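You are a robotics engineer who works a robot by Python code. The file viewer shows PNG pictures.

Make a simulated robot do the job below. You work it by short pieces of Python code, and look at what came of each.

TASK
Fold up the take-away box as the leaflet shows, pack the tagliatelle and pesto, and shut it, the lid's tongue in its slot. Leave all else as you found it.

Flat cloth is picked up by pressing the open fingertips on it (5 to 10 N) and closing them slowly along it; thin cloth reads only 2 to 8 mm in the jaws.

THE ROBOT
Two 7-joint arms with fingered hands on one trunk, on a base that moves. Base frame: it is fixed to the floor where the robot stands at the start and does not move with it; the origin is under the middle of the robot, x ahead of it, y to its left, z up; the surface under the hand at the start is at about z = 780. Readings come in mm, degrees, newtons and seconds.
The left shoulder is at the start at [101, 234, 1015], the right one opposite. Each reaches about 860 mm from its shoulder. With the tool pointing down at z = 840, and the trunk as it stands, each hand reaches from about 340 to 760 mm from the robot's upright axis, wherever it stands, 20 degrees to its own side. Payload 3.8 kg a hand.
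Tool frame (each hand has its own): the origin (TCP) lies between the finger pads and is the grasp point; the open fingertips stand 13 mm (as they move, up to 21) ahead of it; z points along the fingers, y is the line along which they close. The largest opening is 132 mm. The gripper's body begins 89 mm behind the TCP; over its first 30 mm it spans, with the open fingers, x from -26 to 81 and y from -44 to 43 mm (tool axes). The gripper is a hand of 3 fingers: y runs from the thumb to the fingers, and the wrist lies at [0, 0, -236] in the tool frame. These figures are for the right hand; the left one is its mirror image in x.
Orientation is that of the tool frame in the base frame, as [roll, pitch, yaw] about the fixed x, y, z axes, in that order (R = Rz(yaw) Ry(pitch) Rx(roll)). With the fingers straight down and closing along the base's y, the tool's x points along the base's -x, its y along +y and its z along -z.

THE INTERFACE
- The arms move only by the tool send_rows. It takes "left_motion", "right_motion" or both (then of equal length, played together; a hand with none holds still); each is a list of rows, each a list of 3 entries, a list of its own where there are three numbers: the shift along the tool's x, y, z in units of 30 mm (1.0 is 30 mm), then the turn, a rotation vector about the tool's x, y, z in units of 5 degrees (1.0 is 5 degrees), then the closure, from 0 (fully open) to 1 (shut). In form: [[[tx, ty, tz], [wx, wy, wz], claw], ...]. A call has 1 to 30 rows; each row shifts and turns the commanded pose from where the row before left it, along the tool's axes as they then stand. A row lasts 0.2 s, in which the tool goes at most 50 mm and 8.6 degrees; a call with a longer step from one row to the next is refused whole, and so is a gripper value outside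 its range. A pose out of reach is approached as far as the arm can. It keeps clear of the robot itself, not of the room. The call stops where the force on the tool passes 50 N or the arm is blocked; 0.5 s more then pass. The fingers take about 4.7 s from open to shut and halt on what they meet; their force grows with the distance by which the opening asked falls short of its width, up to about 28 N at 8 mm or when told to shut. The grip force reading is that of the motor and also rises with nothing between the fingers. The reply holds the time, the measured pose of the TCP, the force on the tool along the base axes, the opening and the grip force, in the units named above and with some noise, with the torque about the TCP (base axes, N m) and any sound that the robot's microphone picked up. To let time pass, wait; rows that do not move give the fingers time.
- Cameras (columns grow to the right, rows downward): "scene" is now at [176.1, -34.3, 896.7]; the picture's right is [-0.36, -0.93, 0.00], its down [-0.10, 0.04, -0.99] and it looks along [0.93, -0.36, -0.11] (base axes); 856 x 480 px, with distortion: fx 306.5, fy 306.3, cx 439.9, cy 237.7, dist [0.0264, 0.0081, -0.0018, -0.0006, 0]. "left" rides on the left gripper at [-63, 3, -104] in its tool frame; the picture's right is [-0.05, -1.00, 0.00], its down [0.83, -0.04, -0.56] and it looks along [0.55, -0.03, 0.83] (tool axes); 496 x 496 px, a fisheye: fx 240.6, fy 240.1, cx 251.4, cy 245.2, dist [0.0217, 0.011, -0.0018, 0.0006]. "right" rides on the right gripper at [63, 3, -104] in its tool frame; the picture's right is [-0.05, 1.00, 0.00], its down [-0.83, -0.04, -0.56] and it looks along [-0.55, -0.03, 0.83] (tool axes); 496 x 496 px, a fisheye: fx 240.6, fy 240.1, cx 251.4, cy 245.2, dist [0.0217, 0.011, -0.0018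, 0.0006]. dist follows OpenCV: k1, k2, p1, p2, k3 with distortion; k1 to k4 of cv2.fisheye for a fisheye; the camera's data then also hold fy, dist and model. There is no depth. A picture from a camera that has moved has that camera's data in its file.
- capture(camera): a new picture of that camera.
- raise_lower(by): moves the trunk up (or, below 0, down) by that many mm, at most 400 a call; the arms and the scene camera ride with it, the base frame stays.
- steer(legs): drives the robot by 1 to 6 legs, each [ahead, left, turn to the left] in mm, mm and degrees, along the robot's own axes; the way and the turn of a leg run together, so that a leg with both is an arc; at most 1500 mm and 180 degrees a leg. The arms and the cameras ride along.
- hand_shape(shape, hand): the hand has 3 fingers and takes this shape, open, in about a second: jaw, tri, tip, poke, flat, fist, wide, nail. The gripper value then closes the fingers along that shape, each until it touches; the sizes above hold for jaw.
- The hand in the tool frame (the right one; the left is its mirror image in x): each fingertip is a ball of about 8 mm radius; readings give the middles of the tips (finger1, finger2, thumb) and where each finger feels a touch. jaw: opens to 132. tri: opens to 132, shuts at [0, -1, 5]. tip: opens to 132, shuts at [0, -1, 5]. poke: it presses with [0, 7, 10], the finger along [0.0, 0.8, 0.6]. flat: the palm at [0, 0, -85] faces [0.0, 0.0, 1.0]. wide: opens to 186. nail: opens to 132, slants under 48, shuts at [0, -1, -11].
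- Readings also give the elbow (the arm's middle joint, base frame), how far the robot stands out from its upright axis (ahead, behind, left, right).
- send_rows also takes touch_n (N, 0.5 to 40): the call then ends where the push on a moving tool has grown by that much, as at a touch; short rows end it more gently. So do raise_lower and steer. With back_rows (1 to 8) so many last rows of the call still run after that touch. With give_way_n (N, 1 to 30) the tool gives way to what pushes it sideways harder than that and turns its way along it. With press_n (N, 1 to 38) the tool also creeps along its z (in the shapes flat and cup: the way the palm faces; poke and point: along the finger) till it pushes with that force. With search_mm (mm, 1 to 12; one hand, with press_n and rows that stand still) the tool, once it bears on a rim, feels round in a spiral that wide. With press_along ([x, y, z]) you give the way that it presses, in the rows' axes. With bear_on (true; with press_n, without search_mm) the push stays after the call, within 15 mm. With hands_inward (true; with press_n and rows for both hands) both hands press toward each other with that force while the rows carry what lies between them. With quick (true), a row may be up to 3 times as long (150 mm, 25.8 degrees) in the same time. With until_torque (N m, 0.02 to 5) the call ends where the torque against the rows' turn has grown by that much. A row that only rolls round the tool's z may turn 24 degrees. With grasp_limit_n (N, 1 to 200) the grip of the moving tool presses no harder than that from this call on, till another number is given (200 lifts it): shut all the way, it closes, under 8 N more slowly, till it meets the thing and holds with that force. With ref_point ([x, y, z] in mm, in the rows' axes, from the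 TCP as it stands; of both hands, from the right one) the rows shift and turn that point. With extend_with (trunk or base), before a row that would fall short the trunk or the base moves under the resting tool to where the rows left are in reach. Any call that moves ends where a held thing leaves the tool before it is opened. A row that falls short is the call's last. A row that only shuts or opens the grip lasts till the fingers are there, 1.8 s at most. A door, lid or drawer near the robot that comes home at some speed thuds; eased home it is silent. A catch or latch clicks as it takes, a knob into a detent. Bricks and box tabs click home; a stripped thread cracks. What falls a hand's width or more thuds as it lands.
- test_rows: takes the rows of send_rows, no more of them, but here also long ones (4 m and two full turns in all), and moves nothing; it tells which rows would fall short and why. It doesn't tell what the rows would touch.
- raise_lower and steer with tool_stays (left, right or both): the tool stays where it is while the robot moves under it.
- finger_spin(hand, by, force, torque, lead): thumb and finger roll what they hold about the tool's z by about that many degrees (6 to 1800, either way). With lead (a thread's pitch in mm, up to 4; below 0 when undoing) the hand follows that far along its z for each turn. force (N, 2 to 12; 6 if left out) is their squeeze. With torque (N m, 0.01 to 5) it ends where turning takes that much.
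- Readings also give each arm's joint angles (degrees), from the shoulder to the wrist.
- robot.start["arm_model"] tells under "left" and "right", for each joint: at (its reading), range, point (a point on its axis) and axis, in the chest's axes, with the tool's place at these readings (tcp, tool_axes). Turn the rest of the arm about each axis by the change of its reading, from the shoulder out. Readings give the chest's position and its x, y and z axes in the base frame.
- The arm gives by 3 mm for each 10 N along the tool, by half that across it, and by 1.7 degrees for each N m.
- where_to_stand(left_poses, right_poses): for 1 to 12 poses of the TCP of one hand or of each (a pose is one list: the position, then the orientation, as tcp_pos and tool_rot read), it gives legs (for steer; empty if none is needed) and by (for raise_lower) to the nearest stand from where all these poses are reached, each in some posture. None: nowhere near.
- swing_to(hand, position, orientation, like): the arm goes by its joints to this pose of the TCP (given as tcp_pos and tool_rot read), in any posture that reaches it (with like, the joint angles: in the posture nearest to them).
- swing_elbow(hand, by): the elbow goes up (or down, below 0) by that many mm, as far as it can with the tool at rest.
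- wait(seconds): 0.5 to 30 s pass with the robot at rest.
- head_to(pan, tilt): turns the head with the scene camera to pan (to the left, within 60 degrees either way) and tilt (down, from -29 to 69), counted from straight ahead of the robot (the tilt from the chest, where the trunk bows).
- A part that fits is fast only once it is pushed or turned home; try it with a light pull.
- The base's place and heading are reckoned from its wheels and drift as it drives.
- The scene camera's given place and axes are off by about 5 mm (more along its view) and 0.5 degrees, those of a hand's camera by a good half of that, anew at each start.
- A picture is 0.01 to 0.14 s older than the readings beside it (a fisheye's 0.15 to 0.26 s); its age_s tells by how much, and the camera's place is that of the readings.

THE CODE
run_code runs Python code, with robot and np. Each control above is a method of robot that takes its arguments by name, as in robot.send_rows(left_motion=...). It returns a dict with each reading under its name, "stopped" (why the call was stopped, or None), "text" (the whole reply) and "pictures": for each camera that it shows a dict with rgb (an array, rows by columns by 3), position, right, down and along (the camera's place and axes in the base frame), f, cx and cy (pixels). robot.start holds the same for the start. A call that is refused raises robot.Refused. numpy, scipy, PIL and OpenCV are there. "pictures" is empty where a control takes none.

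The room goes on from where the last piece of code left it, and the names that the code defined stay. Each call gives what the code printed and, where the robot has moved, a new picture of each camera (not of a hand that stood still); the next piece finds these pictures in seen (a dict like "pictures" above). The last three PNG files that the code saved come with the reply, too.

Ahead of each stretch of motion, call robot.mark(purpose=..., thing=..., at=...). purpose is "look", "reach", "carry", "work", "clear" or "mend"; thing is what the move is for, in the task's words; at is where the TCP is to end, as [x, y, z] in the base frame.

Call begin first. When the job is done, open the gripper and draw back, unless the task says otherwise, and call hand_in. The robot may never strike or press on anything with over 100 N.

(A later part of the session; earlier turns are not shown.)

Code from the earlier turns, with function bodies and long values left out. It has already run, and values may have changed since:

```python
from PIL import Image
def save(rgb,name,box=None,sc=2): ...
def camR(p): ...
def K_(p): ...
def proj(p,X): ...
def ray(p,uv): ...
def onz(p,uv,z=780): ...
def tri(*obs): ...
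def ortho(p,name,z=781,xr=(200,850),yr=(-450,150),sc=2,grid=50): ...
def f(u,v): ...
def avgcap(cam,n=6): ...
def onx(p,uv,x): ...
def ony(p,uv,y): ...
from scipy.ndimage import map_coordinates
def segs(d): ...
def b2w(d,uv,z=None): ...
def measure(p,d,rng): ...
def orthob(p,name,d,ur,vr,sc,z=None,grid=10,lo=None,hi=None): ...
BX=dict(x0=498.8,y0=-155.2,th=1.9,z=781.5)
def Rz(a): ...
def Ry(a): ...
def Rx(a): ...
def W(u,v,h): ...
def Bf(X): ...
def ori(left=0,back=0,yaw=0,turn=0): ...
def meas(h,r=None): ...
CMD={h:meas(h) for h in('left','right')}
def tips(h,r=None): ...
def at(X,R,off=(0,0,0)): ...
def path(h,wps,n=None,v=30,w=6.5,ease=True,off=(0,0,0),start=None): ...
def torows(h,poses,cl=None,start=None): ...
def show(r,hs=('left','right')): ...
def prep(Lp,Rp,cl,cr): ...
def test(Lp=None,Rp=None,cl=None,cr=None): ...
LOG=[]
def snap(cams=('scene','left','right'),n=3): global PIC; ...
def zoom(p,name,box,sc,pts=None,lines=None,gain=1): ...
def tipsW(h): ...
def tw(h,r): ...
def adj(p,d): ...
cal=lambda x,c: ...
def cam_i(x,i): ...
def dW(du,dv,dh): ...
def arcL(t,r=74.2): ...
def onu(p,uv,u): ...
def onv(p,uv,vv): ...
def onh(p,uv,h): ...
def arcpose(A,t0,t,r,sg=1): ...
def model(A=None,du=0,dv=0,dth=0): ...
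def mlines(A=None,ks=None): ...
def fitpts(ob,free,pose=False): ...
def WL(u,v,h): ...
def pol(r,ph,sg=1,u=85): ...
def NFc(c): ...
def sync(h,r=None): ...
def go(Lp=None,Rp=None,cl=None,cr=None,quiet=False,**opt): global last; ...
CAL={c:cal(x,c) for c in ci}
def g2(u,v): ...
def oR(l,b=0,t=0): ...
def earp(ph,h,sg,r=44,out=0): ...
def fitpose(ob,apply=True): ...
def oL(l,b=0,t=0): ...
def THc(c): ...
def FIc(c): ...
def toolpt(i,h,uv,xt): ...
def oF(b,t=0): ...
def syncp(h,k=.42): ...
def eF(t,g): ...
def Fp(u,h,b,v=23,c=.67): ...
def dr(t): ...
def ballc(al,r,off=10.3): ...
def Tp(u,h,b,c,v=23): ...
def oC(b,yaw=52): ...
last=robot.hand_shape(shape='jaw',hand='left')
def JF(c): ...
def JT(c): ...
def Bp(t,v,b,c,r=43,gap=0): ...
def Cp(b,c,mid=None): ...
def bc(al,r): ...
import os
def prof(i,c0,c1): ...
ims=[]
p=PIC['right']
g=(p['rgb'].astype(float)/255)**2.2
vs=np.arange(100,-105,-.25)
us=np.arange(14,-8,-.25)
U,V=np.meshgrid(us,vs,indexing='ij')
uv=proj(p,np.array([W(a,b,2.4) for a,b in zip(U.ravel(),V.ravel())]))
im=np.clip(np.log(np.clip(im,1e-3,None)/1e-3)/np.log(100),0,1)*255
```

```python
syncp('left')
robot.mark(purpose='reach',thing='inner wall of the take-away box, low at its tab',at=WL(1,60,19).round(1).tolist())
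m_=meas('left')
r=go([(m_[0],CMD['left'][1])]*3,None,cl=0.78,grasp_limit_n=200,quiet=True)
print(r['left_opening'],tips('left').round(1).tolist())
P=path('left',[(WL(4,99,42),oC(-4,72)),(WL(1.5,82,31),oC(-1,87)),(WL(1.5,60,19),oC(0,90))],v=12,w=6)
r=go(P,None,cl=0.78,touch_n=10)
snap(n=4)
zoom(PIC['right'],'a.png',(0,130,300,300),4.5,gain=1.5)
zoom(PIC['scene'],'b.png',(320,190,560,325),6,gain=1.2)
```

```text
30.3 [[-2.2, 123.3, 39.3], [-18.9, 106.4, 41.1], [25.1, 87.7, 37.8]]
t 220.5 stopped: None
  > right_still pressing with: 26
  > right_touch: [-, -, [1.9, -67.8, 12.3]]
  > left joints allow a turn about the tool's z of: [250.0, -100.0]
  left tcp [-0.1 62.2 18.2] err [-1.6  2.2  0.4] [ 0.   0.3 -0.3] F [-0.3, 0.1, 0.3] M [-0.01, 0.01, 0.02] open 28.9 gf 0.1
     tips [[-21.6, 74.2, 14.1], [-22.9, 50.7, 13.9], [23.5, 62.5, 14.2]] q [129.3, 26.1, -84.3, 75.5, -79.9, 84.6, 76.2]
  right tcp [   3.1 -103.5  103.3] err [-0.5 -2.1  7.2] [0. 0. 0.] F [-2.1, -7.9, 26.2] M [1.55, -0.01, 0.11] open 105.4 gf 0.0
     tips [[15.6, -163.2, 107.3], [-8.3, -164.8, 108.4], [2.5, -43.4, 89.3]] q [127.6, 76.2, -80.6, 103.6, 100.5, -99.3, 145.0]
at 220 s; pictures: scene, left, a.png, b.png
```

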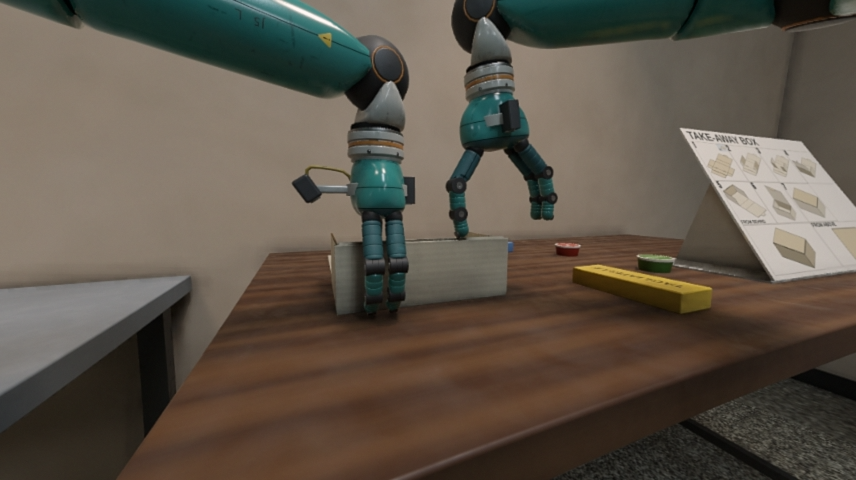

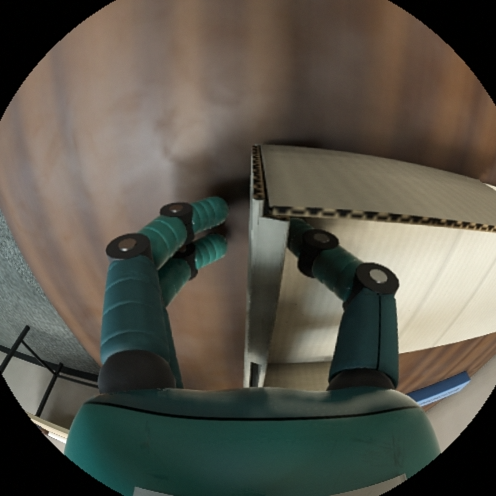

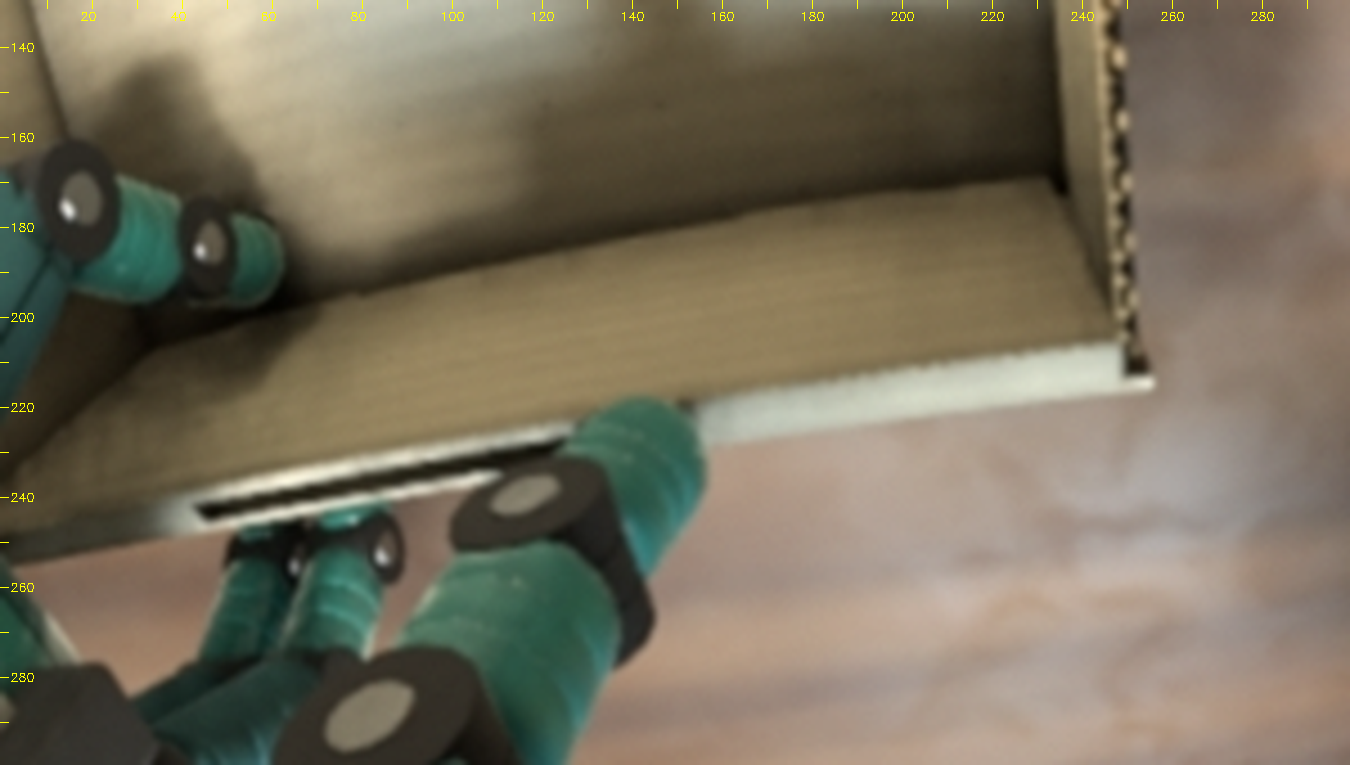

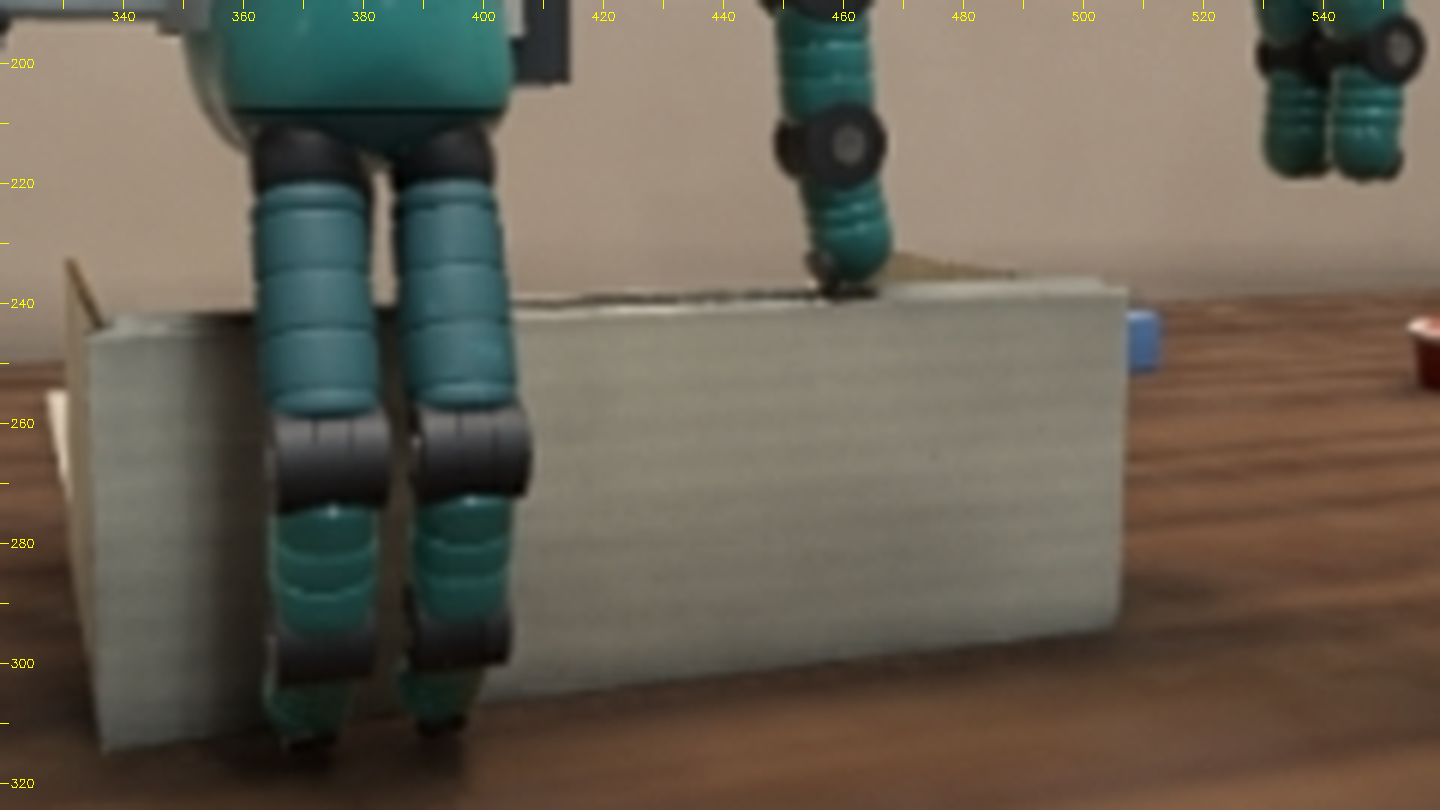

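```python
tg=(CMD['left'][0]+dW(0,0,1.5),CMD['left'][1])
robot.mark(purpose='work',thing='inner wall of the take-away box: press it out against the ears',at=tg[0].round(1).tolist())
r=go([tg]*9,None,cl=1.0)
snap(n=4)
zoom(PIC['right'],'a.png',(0,130,300,300),4.5,gain=1.5)
zoom(PIC['scene'],'b.png',(320,190,560,325),6,gain=1.2)
zoom(PIC['left'],'c.png',(200,130,340,280),6,gain=1.3)
```

```text
t 222.8 stopped: None
  > left_mean force: [0.0, 0.3, 0.19]
  > left_touch: [[-12.2, 2.7, 5.6], [10.7, 2.3, 5.5], [-0.1, -5.8, 4.5]]
  > right_mean force: [-1.63, -6.35, 26.03]
  > right_still pressing with: 26
  > right_touch: [-, -, [1.6, -67.7, 12.0]]
  > left joints allow a turn about the tool's z of: [250.0, -100.0]
  left tcp [-0.1 62.4 18.5] err [-1.6  2.4 -0.8] [ 0.1  0.4 -0.3] F [0.0, 0.1, -2.8] M [-0.05, 0.02, -0.01] open 5.3 gf 28.4
     tips [[-7.9, 74.0, 13.2], [-8.2, 51.0, 13.9], [11.9, 62.2, 14.9]] q [129.4, 26.1, -84.3, 75.5, -79.8, 84.7, 76.1]
  right tcp [   4.1 -102.7  103.2] err [ 0.5 -1.3  7.1] [ 0.1  0.  -0. ] F [-1.9, -5.8, 26.6] M [1.62, 0.03, 0.11] open 105.3 gf 0.1
     tips [[16.6, -162.4, 107.1], [-7.3, -164.0, 108.2], [3.5, -42.5, 89.3]] q [127.6, 76.2, -80.6, 103.6, 100.5, -99.3, 145.0]
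at 223 s; pictures: scene, left, a.png, b.png, c.png
```

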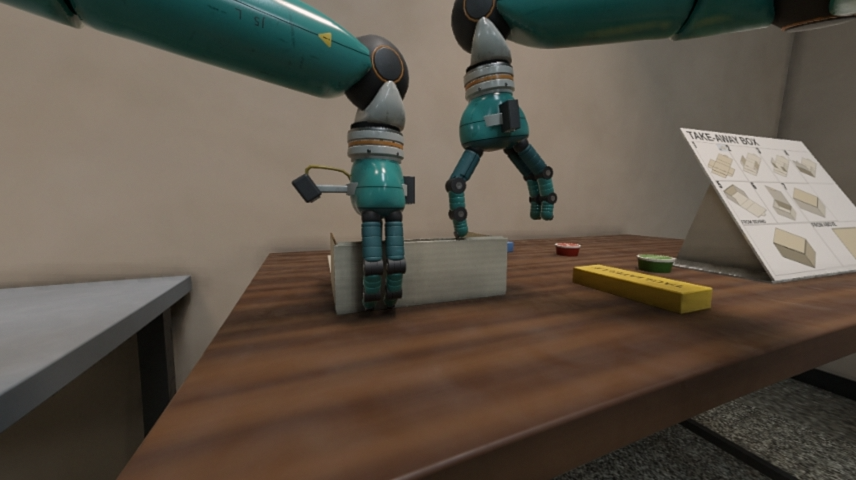

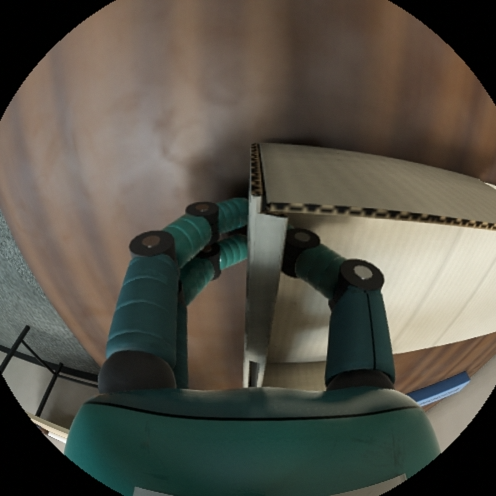

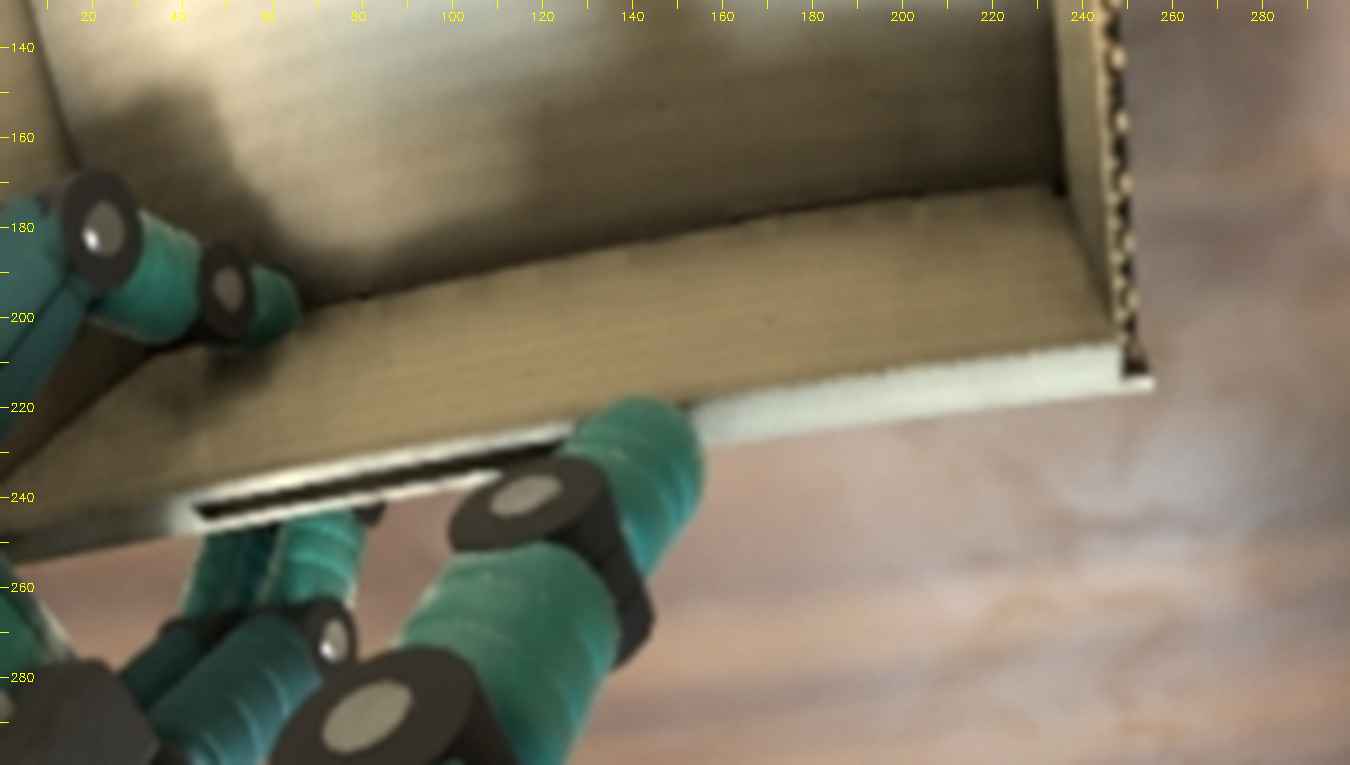

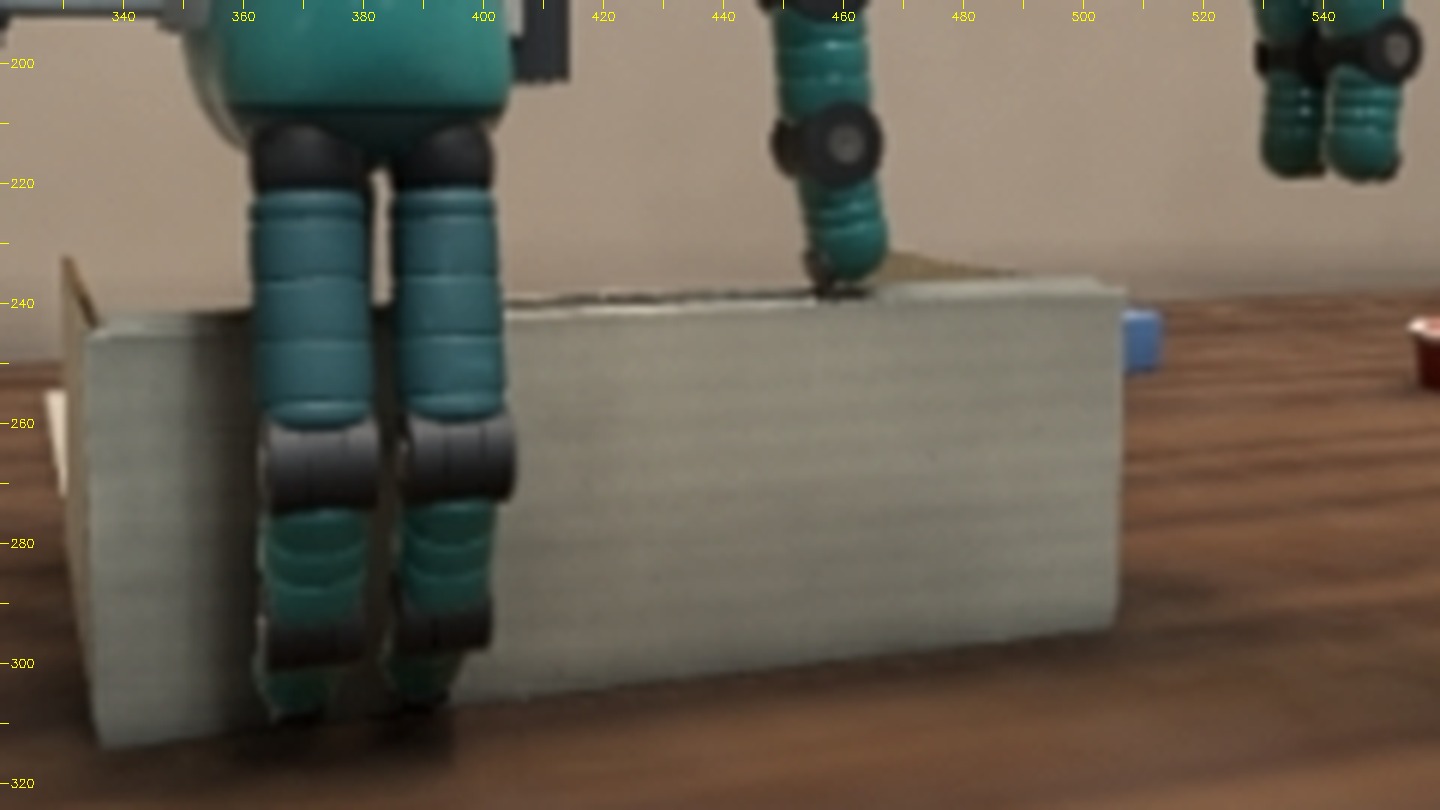

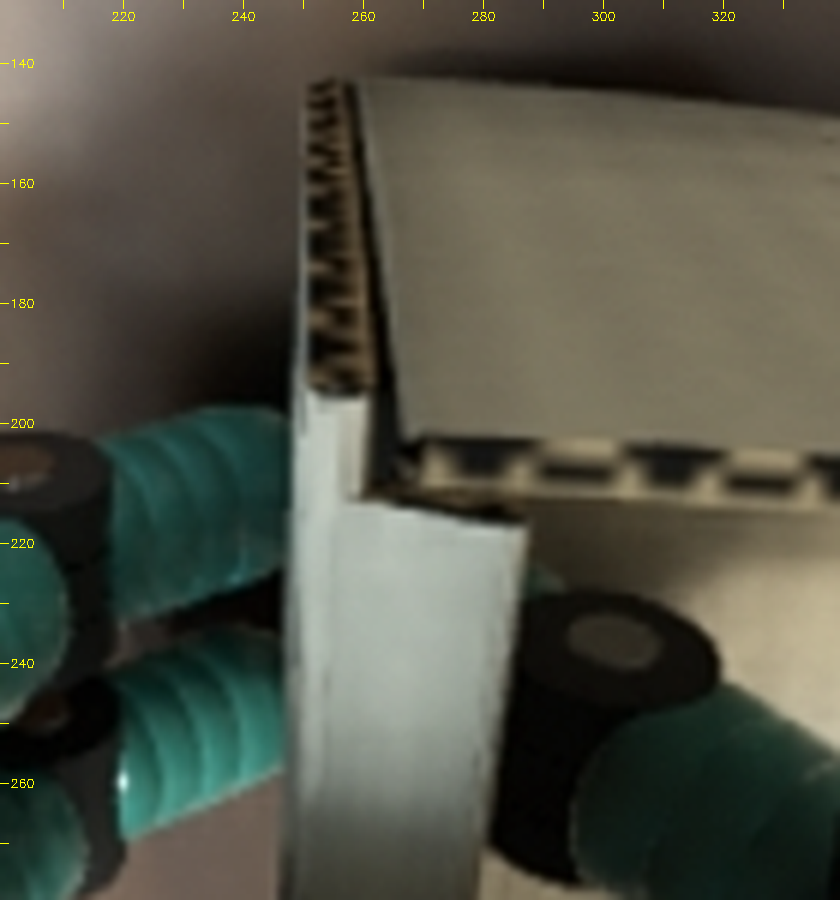

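```python
def band(i):
    g=(LOG[i][1]['scene']['rgb'].astype(float)/255)**2.2; out=[]
    for c0,c1,r0 in ((488,499,236.6),):
        cs=np.arange(c0,c1,.5); ds=np.arange(-5,9,.25)
        pr=np.array([map_coordinates(g[...,1],[r0-(cs-cs.mean())*.04+d,cs],order=3).mean() for d in ds]); gr=np.gradient(pr)
        def cen(w):
            k=w.argmax(); s=slice(max(k-4,0),k+5); ww=np.clip(w[s],0,None)**2; return (ds[s]*ww).sum()/ww.sum()
        out+= [cen(gr),cen(-gr),cen(-gr)-cen(gr)]
    return np.round(out,2)
def edgeortho(i):
    p=adj(LOG[i][1]['right'],CAL['right']); g=(p['rgb'].astype(float)/255)**2.2
    vs=np.arange(100,-105,-.25); us=np.arange(10,-3,-.25); U,V=np.meshgrid(us,vs,indexing='ij')
    uv=proj(p,W(0,0,0)+np.c_[U.ravel(),V.ravel(),np.full(U.size,2.4)]@Rz(BX['th']).T)
    im=map_coordinates(g[...,1],[uv[:,1],uv[:,0]],order=3).reshape(U.shape)
    im=np.clip(np.log(np.clip(im,1e-3,None)/1e-3)/np.log(100),0,1)*255
    return np.array(Image.fromarray(im.astype(np.uint8)).resize((1640,260),Image.BICUBIC))
snap(n=8)
for i in range(50,len(LOG)): print(i,band(i))
Image.fromarray(np.vstack([edgeortho(i) for i in (50,53,54,len(LOG)-1)])).save('a.png')
p=PIC['left']
print(Bf(p['position']))
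for uv,vv in [((250.5,195),108.4),((261,195.5),108.4),((250.5,143),108.4),((256,143),108.4),((258,213),104),((287,216.5),104),((285,213.5),104),((266,202),107.9),((259,143),107.9)]:
    print(uv,onv(p,uv,vv).round(1))
for uv,h in [((250.5,195),77),((261,195.5),77),((258,213),77.5),((287,216.5),80),((266,202),76.5),((300,203),76.5),((300,213),76.5)]: print(uv,onh(p,uv,h).round(1))
zoom(p,'b.png',(235,180,305,240),14,gain=1.6)
zoom(p,'c.png',(225,330,295,395),12,gain=1.6)
```

```text
50 [-0.93  1.67  2.6 ]
51 [-0.26  2.21  2.47]
52 [-0.36  2.08  2.44]
53 [-0.37  2.1   2.47]
54 [-0.46  2.01  2.46]
55 [-0.6   1.92  2.52]
56 [-0.62  1.92  2.54]
[ -3.83 128.6  128.2 ]
(250.5, 195) [ -3.1 108.4  77.9]
(261, 195.5) [ -0.7 108.4  77.9]
(250.5, 143) [ -3.4 108.4   7.9]
(256, 143) [ -0.7 108.4   7.1]
(258, 213) [ -1.1 104.   77.9]
(287, 216.5) [  5.6 104.   79. ]
(285, 213.5) [  5.3 104.   77.5]
(266, 202) [  0.3 107.9  80.3]
(259, 143) [  0.9 107.9   3.5]
(250.5, 195) [ -3.1 108.1  77. ]
(261, 195.5) [ -0.7 108.1  77. ]
(258, 213) [ -1.1 103.8  77.5]
(287, 216.5) [  5.4 104.5  80. ]
(266, 202) [  0.6 106.3  76.5]
(300, 203) [  8.7 106.5  76.5]
(300, 213) [  9.1 103.9  76.5]
at 223 s; pictures: a.png, b.png, c.png
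```

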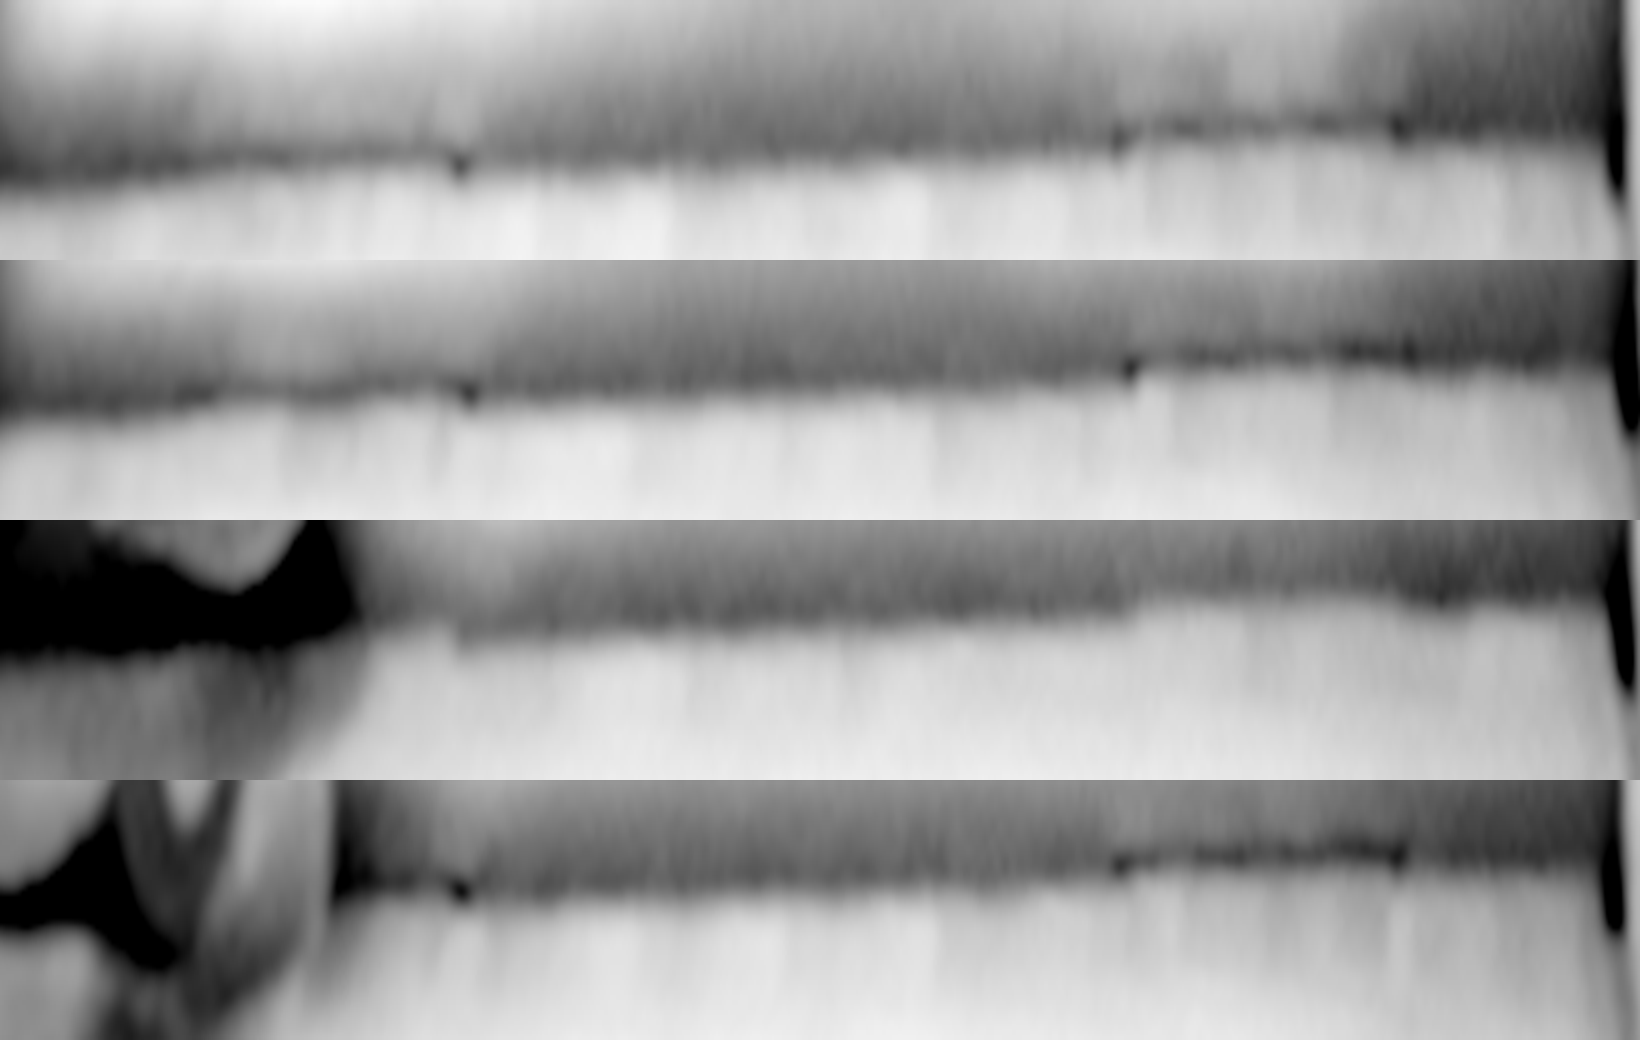

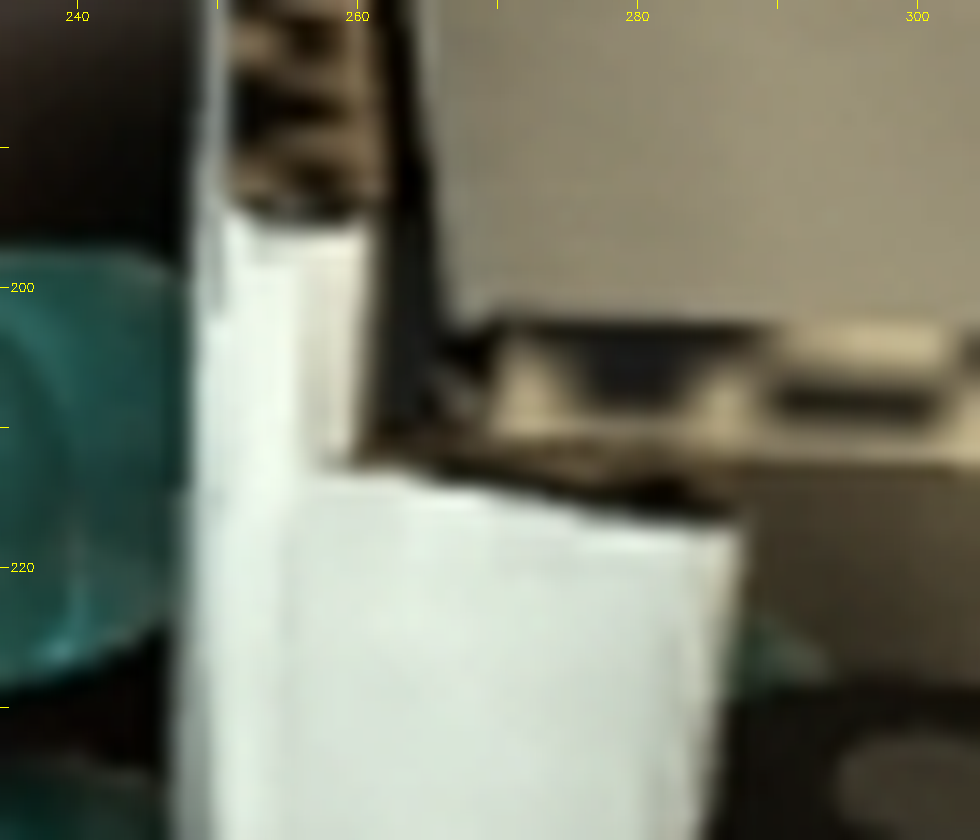

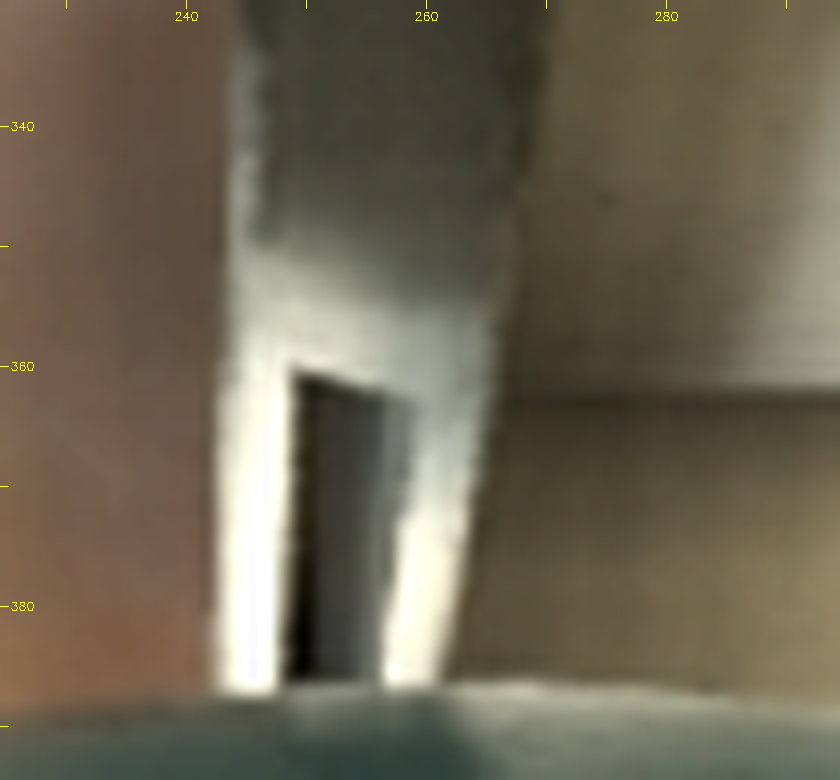

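```python
tg=(CMD['left'][0]+dW(0,0,-6),CMD['left'][1])
robot.mark(purpose='work',thing='inner wall of the take-away box: tabs down into the slots',at=tg[0].round(1).tolist())
r=go(path('left',[tg],n=4)+[tg]*2,None,cl=1.0,grasp_limit_n=15)
snap(n=4); print(band(len(LOG)-1))
if 'click' not in r['text'] and band(len(LOG)-1)[2]>2.2:
    dn=(CMD['right'][1].T@np.array([0,0,-1.])).tolist()
    r=go(None,[CMD['right']]*6,press_n=38,press_along=dn,bear_on=True)
    snap(n=4); print(band(len(LOG)-1))
Image.fromarray(np.vstack([edgeortho(i) for i in (56,len(LOG)-2,len(LOG)-1)])).save('a.png')
zoom(PIC['left'],'b.png',(235,180,305,240),12,gain=1.6)
zoom(PIC['left'],'c.png',(225,330,295,395),10,gain=1.6)
```

```text
t 224.4 stopped: None
  > left_mean force: [-0.24, 1.92, 5.32]
  > left_touch: [[-11.7, 3.0, 4.7], [10.7, 3.3, 4.9], [0.2, -7.0, 3.7]]
  > right_mean force: [-1.29, -4.96, 25.56]
  > right_still pressing with: 26
  > right_touch: [-, -, [2.0, -67.7, 12.6]]
  > left joints allow a turn about the tool's z of: [250.0, -100.0]
  left tcp [-0.2 62.4 18.1] err [-1.7  2.4  4.8] [-0.1  0.3 -0.4] F [0.2, 1.0, 4.4] M [0.05, 0.0, 0.03] open 5.8 gf 14.9
     tips [[-7.9, 74.0, 12.7], [-8.3, 51.0, 13.6], [11.3, 61.9, 13.8]] q [129.3, 26.1, -84.3, 75.6, -80.0, 84.5, 76.3]
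  right tcp [   4.2 -102.6  102.1] err [ 0.6 -1.2  6. ] [ 0.1  0.  -0. ] F [-0.2, -3.6, 25.1] M [1.52, -0.02, 0.03] open 105.2 gf 0.0
     tips [[16.7, -162.3, 106.0], [-7.2, -163.9, 107.1], [3.6, -42.4, 88.2]] q [127.6, 76.2, -80.6, 103.6, 100.5, -99.2, 145.1]
[-0.39  2.05  2.44]
t 225.8 stopped: None
  > left_mean force: [0.51, 1.41, 4.1]
  > left_touch: [[-12.3, 3.4, 5.1], [11.7, 2.5, 5.3], [0.3, -9.2, 6.4]]
  > right_mean force: [-0.72, -6.17, 34.17]
  > right_still pressing with: 38
  > right_touch: [-, -, [2.4, -67.2, 13.0]]
  > right joints allow a turn about the tool's z of: [20.0, -320.0]
  > heard: click, click
  left tcp [-0.1 61.7 17.5] err [-1.6  1.7  4.2] [-0.1  0.2 -0.4] F [-0.5, 1.5, 4.6] M [0.05, -0.04, 0.05] open 5.8 gf 15.0
     tips [[-7.8, 73.3, 12.1], [-7.6, 49.9, 13.6], [12.8, 62.2, 13.6]] q [129.2, 26.1, -84.4, 75.6, -80.1, 84.5, 76.3]
  right tcp [   5.1 -102.1   99.8] err [-0.2 -0.3 11.2] [0. 0. 0.] F [-1.3, -7.2, 38.1] M [2.34, -0.08, 0.06] open 105.3 gf 0.2
     tips [[17.5, -161.9, 102.5], [-6.4, -163.5, 103.4], [5.4, -42.0, 86.6]] q [126.7, 76.9, -80.1, 104.0, 100.5, -97.7, 144.8]
[0.92 2.76 1.84]
at 226 s; pictures: scene, right, a.png, b.png, c.png
```

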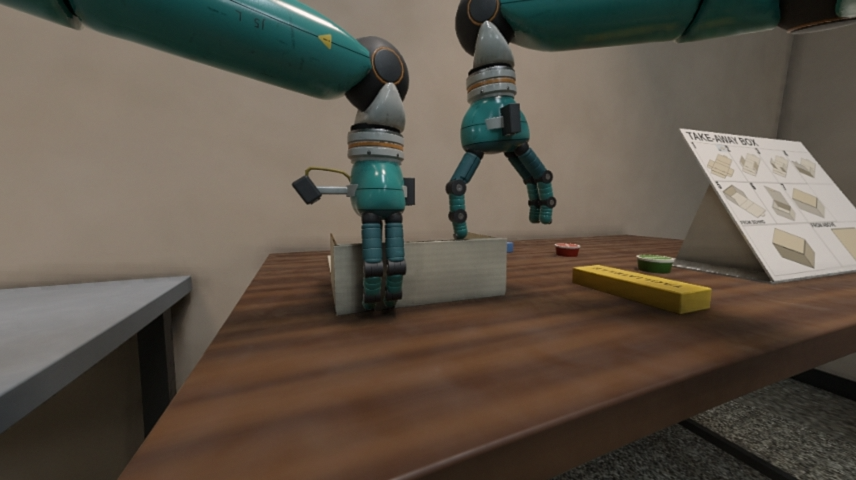

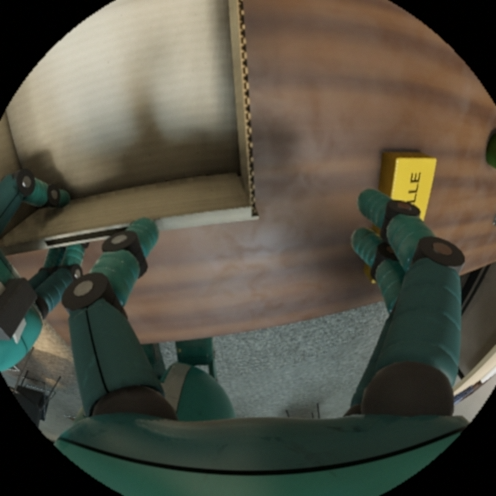

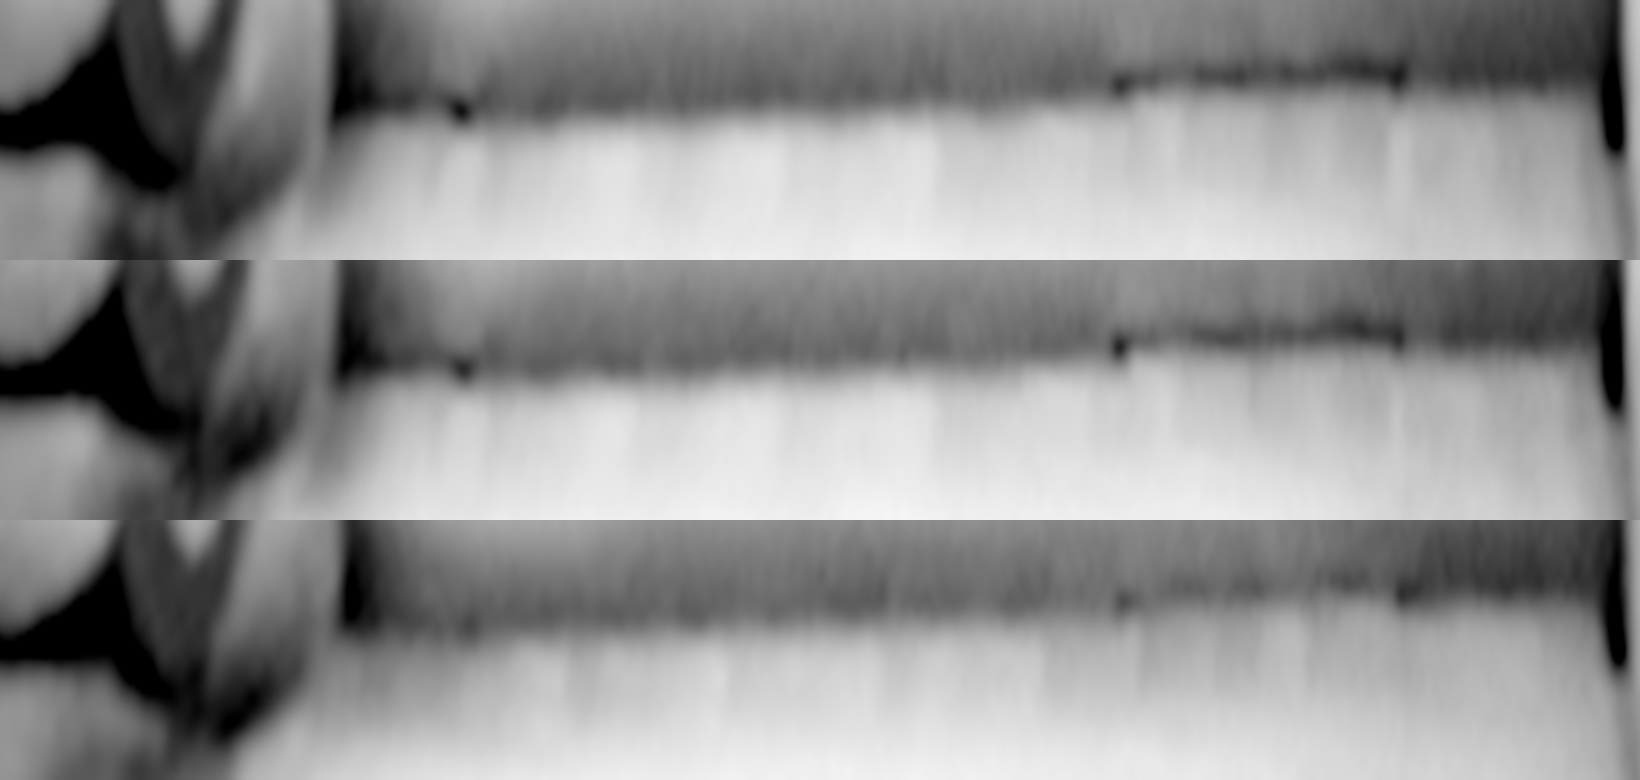

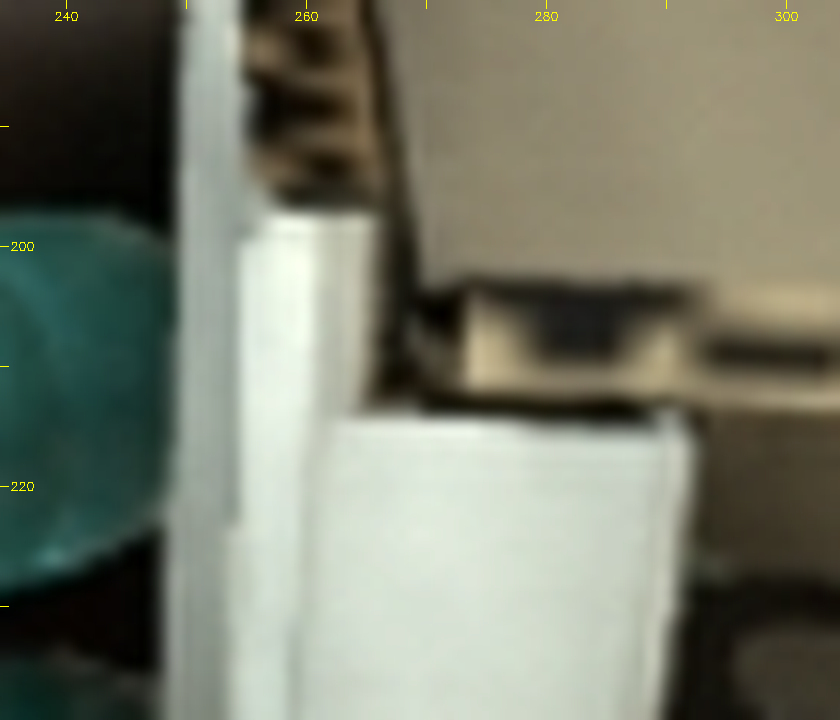

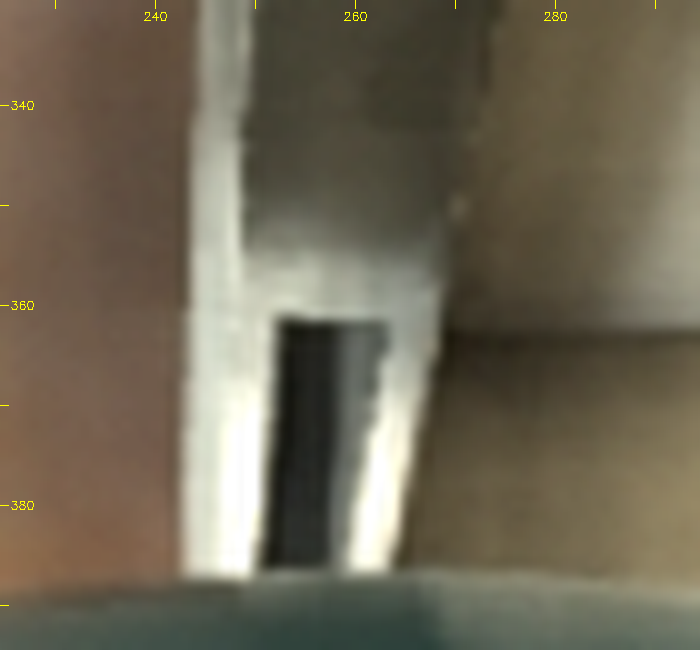

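```python
AM=robot.start['arm_model']
for h in AM:
    print(h, AM[h] if not isinstance(AM[h],dict) else {k:v for k,v in AM[h].items()})
print([k for k in last.keys()])
Image.fromarray(PIC['left']['rgb'].astype(np.uint8)).resize((992,992),Image.LANCZOS).save('a.png')
ims=[np.array(Image.fromarray(LOG[i][1]['left']['rgb'].astype(np.uint8))) for i in (0,2,6,10,14,20) if 'left' in LOG[i][1]]
Image.fromarray(np.vstack([np.hstack(ims[:3]),np.hstack(ims[3:6])])).save('b.png')
S_=PIC['scene']
for z in (700,740,780): print(z,onz(S_,(190,276),z).round(0),onz(S_,(0,384),z).round(0),onz(S_,(0,289),z).round(0))
print(onz(S_,(268,253),780).round(0),onz(S_,(117,479),780).round(0),onz(S_,(567,256),780).round(0))
```

```text
left {'at': [123.5, 48.61, -55.12, 107.0, -75.32, 108.92, -0.18], 'range': [[-66.0, 170.0], [-23.0, 147.0], [-147.0, 147.0], [2.0, 144.0], [-164.0, 164.0], [-115.0, 115.0], [-172.0, 172.0]], 'point': [[20.0, 173.9, 0.0], [37.0, 233.6, 30.2], [105.8, 268.3, 88.7], [267.7, 323.2, 239.0], [272.1, 235.7, 286.5], [237.9, 44.3, 342.6], [267.1, 44.2, 295.9]], 'axis': [[0.0, -0.9553, -0.2955], [-0.5519, -0.2464, 0.7967], [-0.7117, -0.3588, -0.604], [0.7013, -0.3126, -0.6406], [0.1688, 0.946, -0.2769], [0.8476, 0.004, 0.5305], [-0.5306, 0.0001, 0.8477]], 'slides': [False, False, False, False, False, False, False], 'tcp': [363.3, 44.2, 142.2], 'tool_axes': [[-0.8477, -0.0009, -0.5306], [-0.0007, 1.0, -0.0005], [0.5306, -0.0001, -0.8477]]}
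right {'at': [93.86, 84.88, -20.09, 131.08, 118.84, -115.17, -12.74], 'range': [[-66.0, 170.0], [-23.0, 147.0], [-147.0, 147.0], [2.0, 144.0], [-164.0, 164.0], [-115.0, 115.0], [-172.0, 172.0]], 'point': [[20.0, -173.9, 0.0], [40.4, -236.5, 20.8], [77.0, -321.2, 49.6], [170.0, -506.9, 142.8], [177.9, -434.4, 210.8], [166.2, -255.7, 304.9], [195.5, -255.7, 258.4]], 'axis': [[0.0, -0.9553, 0.2955], [0.0674, -0.2948, -0.9532], [0.3788, -0.8763, 0.2978], [-0.89, -0.2566, 0.3769], [-0.0576, 0.8832, 0.4654], [0.8256, -0.22, 0.5197], [0.5326, -0.0008, -0.8464]], 'slides': [False, False, False, False, False, False, False], 'tcp': [292.1, -255.9, 104.9], 'tool_axes': [[-0.8464, -0.0005, -0.5326], [0.0, 1.0, -0.0009], [0.5326, -0.0008, -0.8464]]}
['stopped', 'text', 'time', 'left_tcp_pos', 'left_tool_rot', 'left_force', 'left_mean force', 'left_moment', 'left_opening', 'left_gripper_force', 'left_shape', 'left_fingertips', 'left_touch', 'left_joint angles', 'left_elbow', 'right_tcp_pos', 'right_tool_rot', 'right_force', 'right_mean force', 'right_still pressing with', 'right_moment', 'right_opening', 'right_gripper_force', 'right_shape', 'right_fingertips', 'right_touch', 'right_joint angles', 'right_elbow', "right joints allow a turn about the tool's z of", 'trunk travel left (down, up)', 'robot x, y, heading', 'stands out', 'chest position', 'chest axes', 'head pan, tilt', 'heard', 'pictures']
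700 [1188.  302.  700.] [658. 291. 700.] [1186.  625.  700.]
740 [986. 236. 740.] [561. 227. 740.] [984. 494. 740.]
780 [784. 169. 780.] [464. 163. 780.] [782. 364. 780.]
[1006.   90.  780.] [340.  52. 780.] [ 732. -569.  780.]
at 226 s; pictures: a.png, b.png
```

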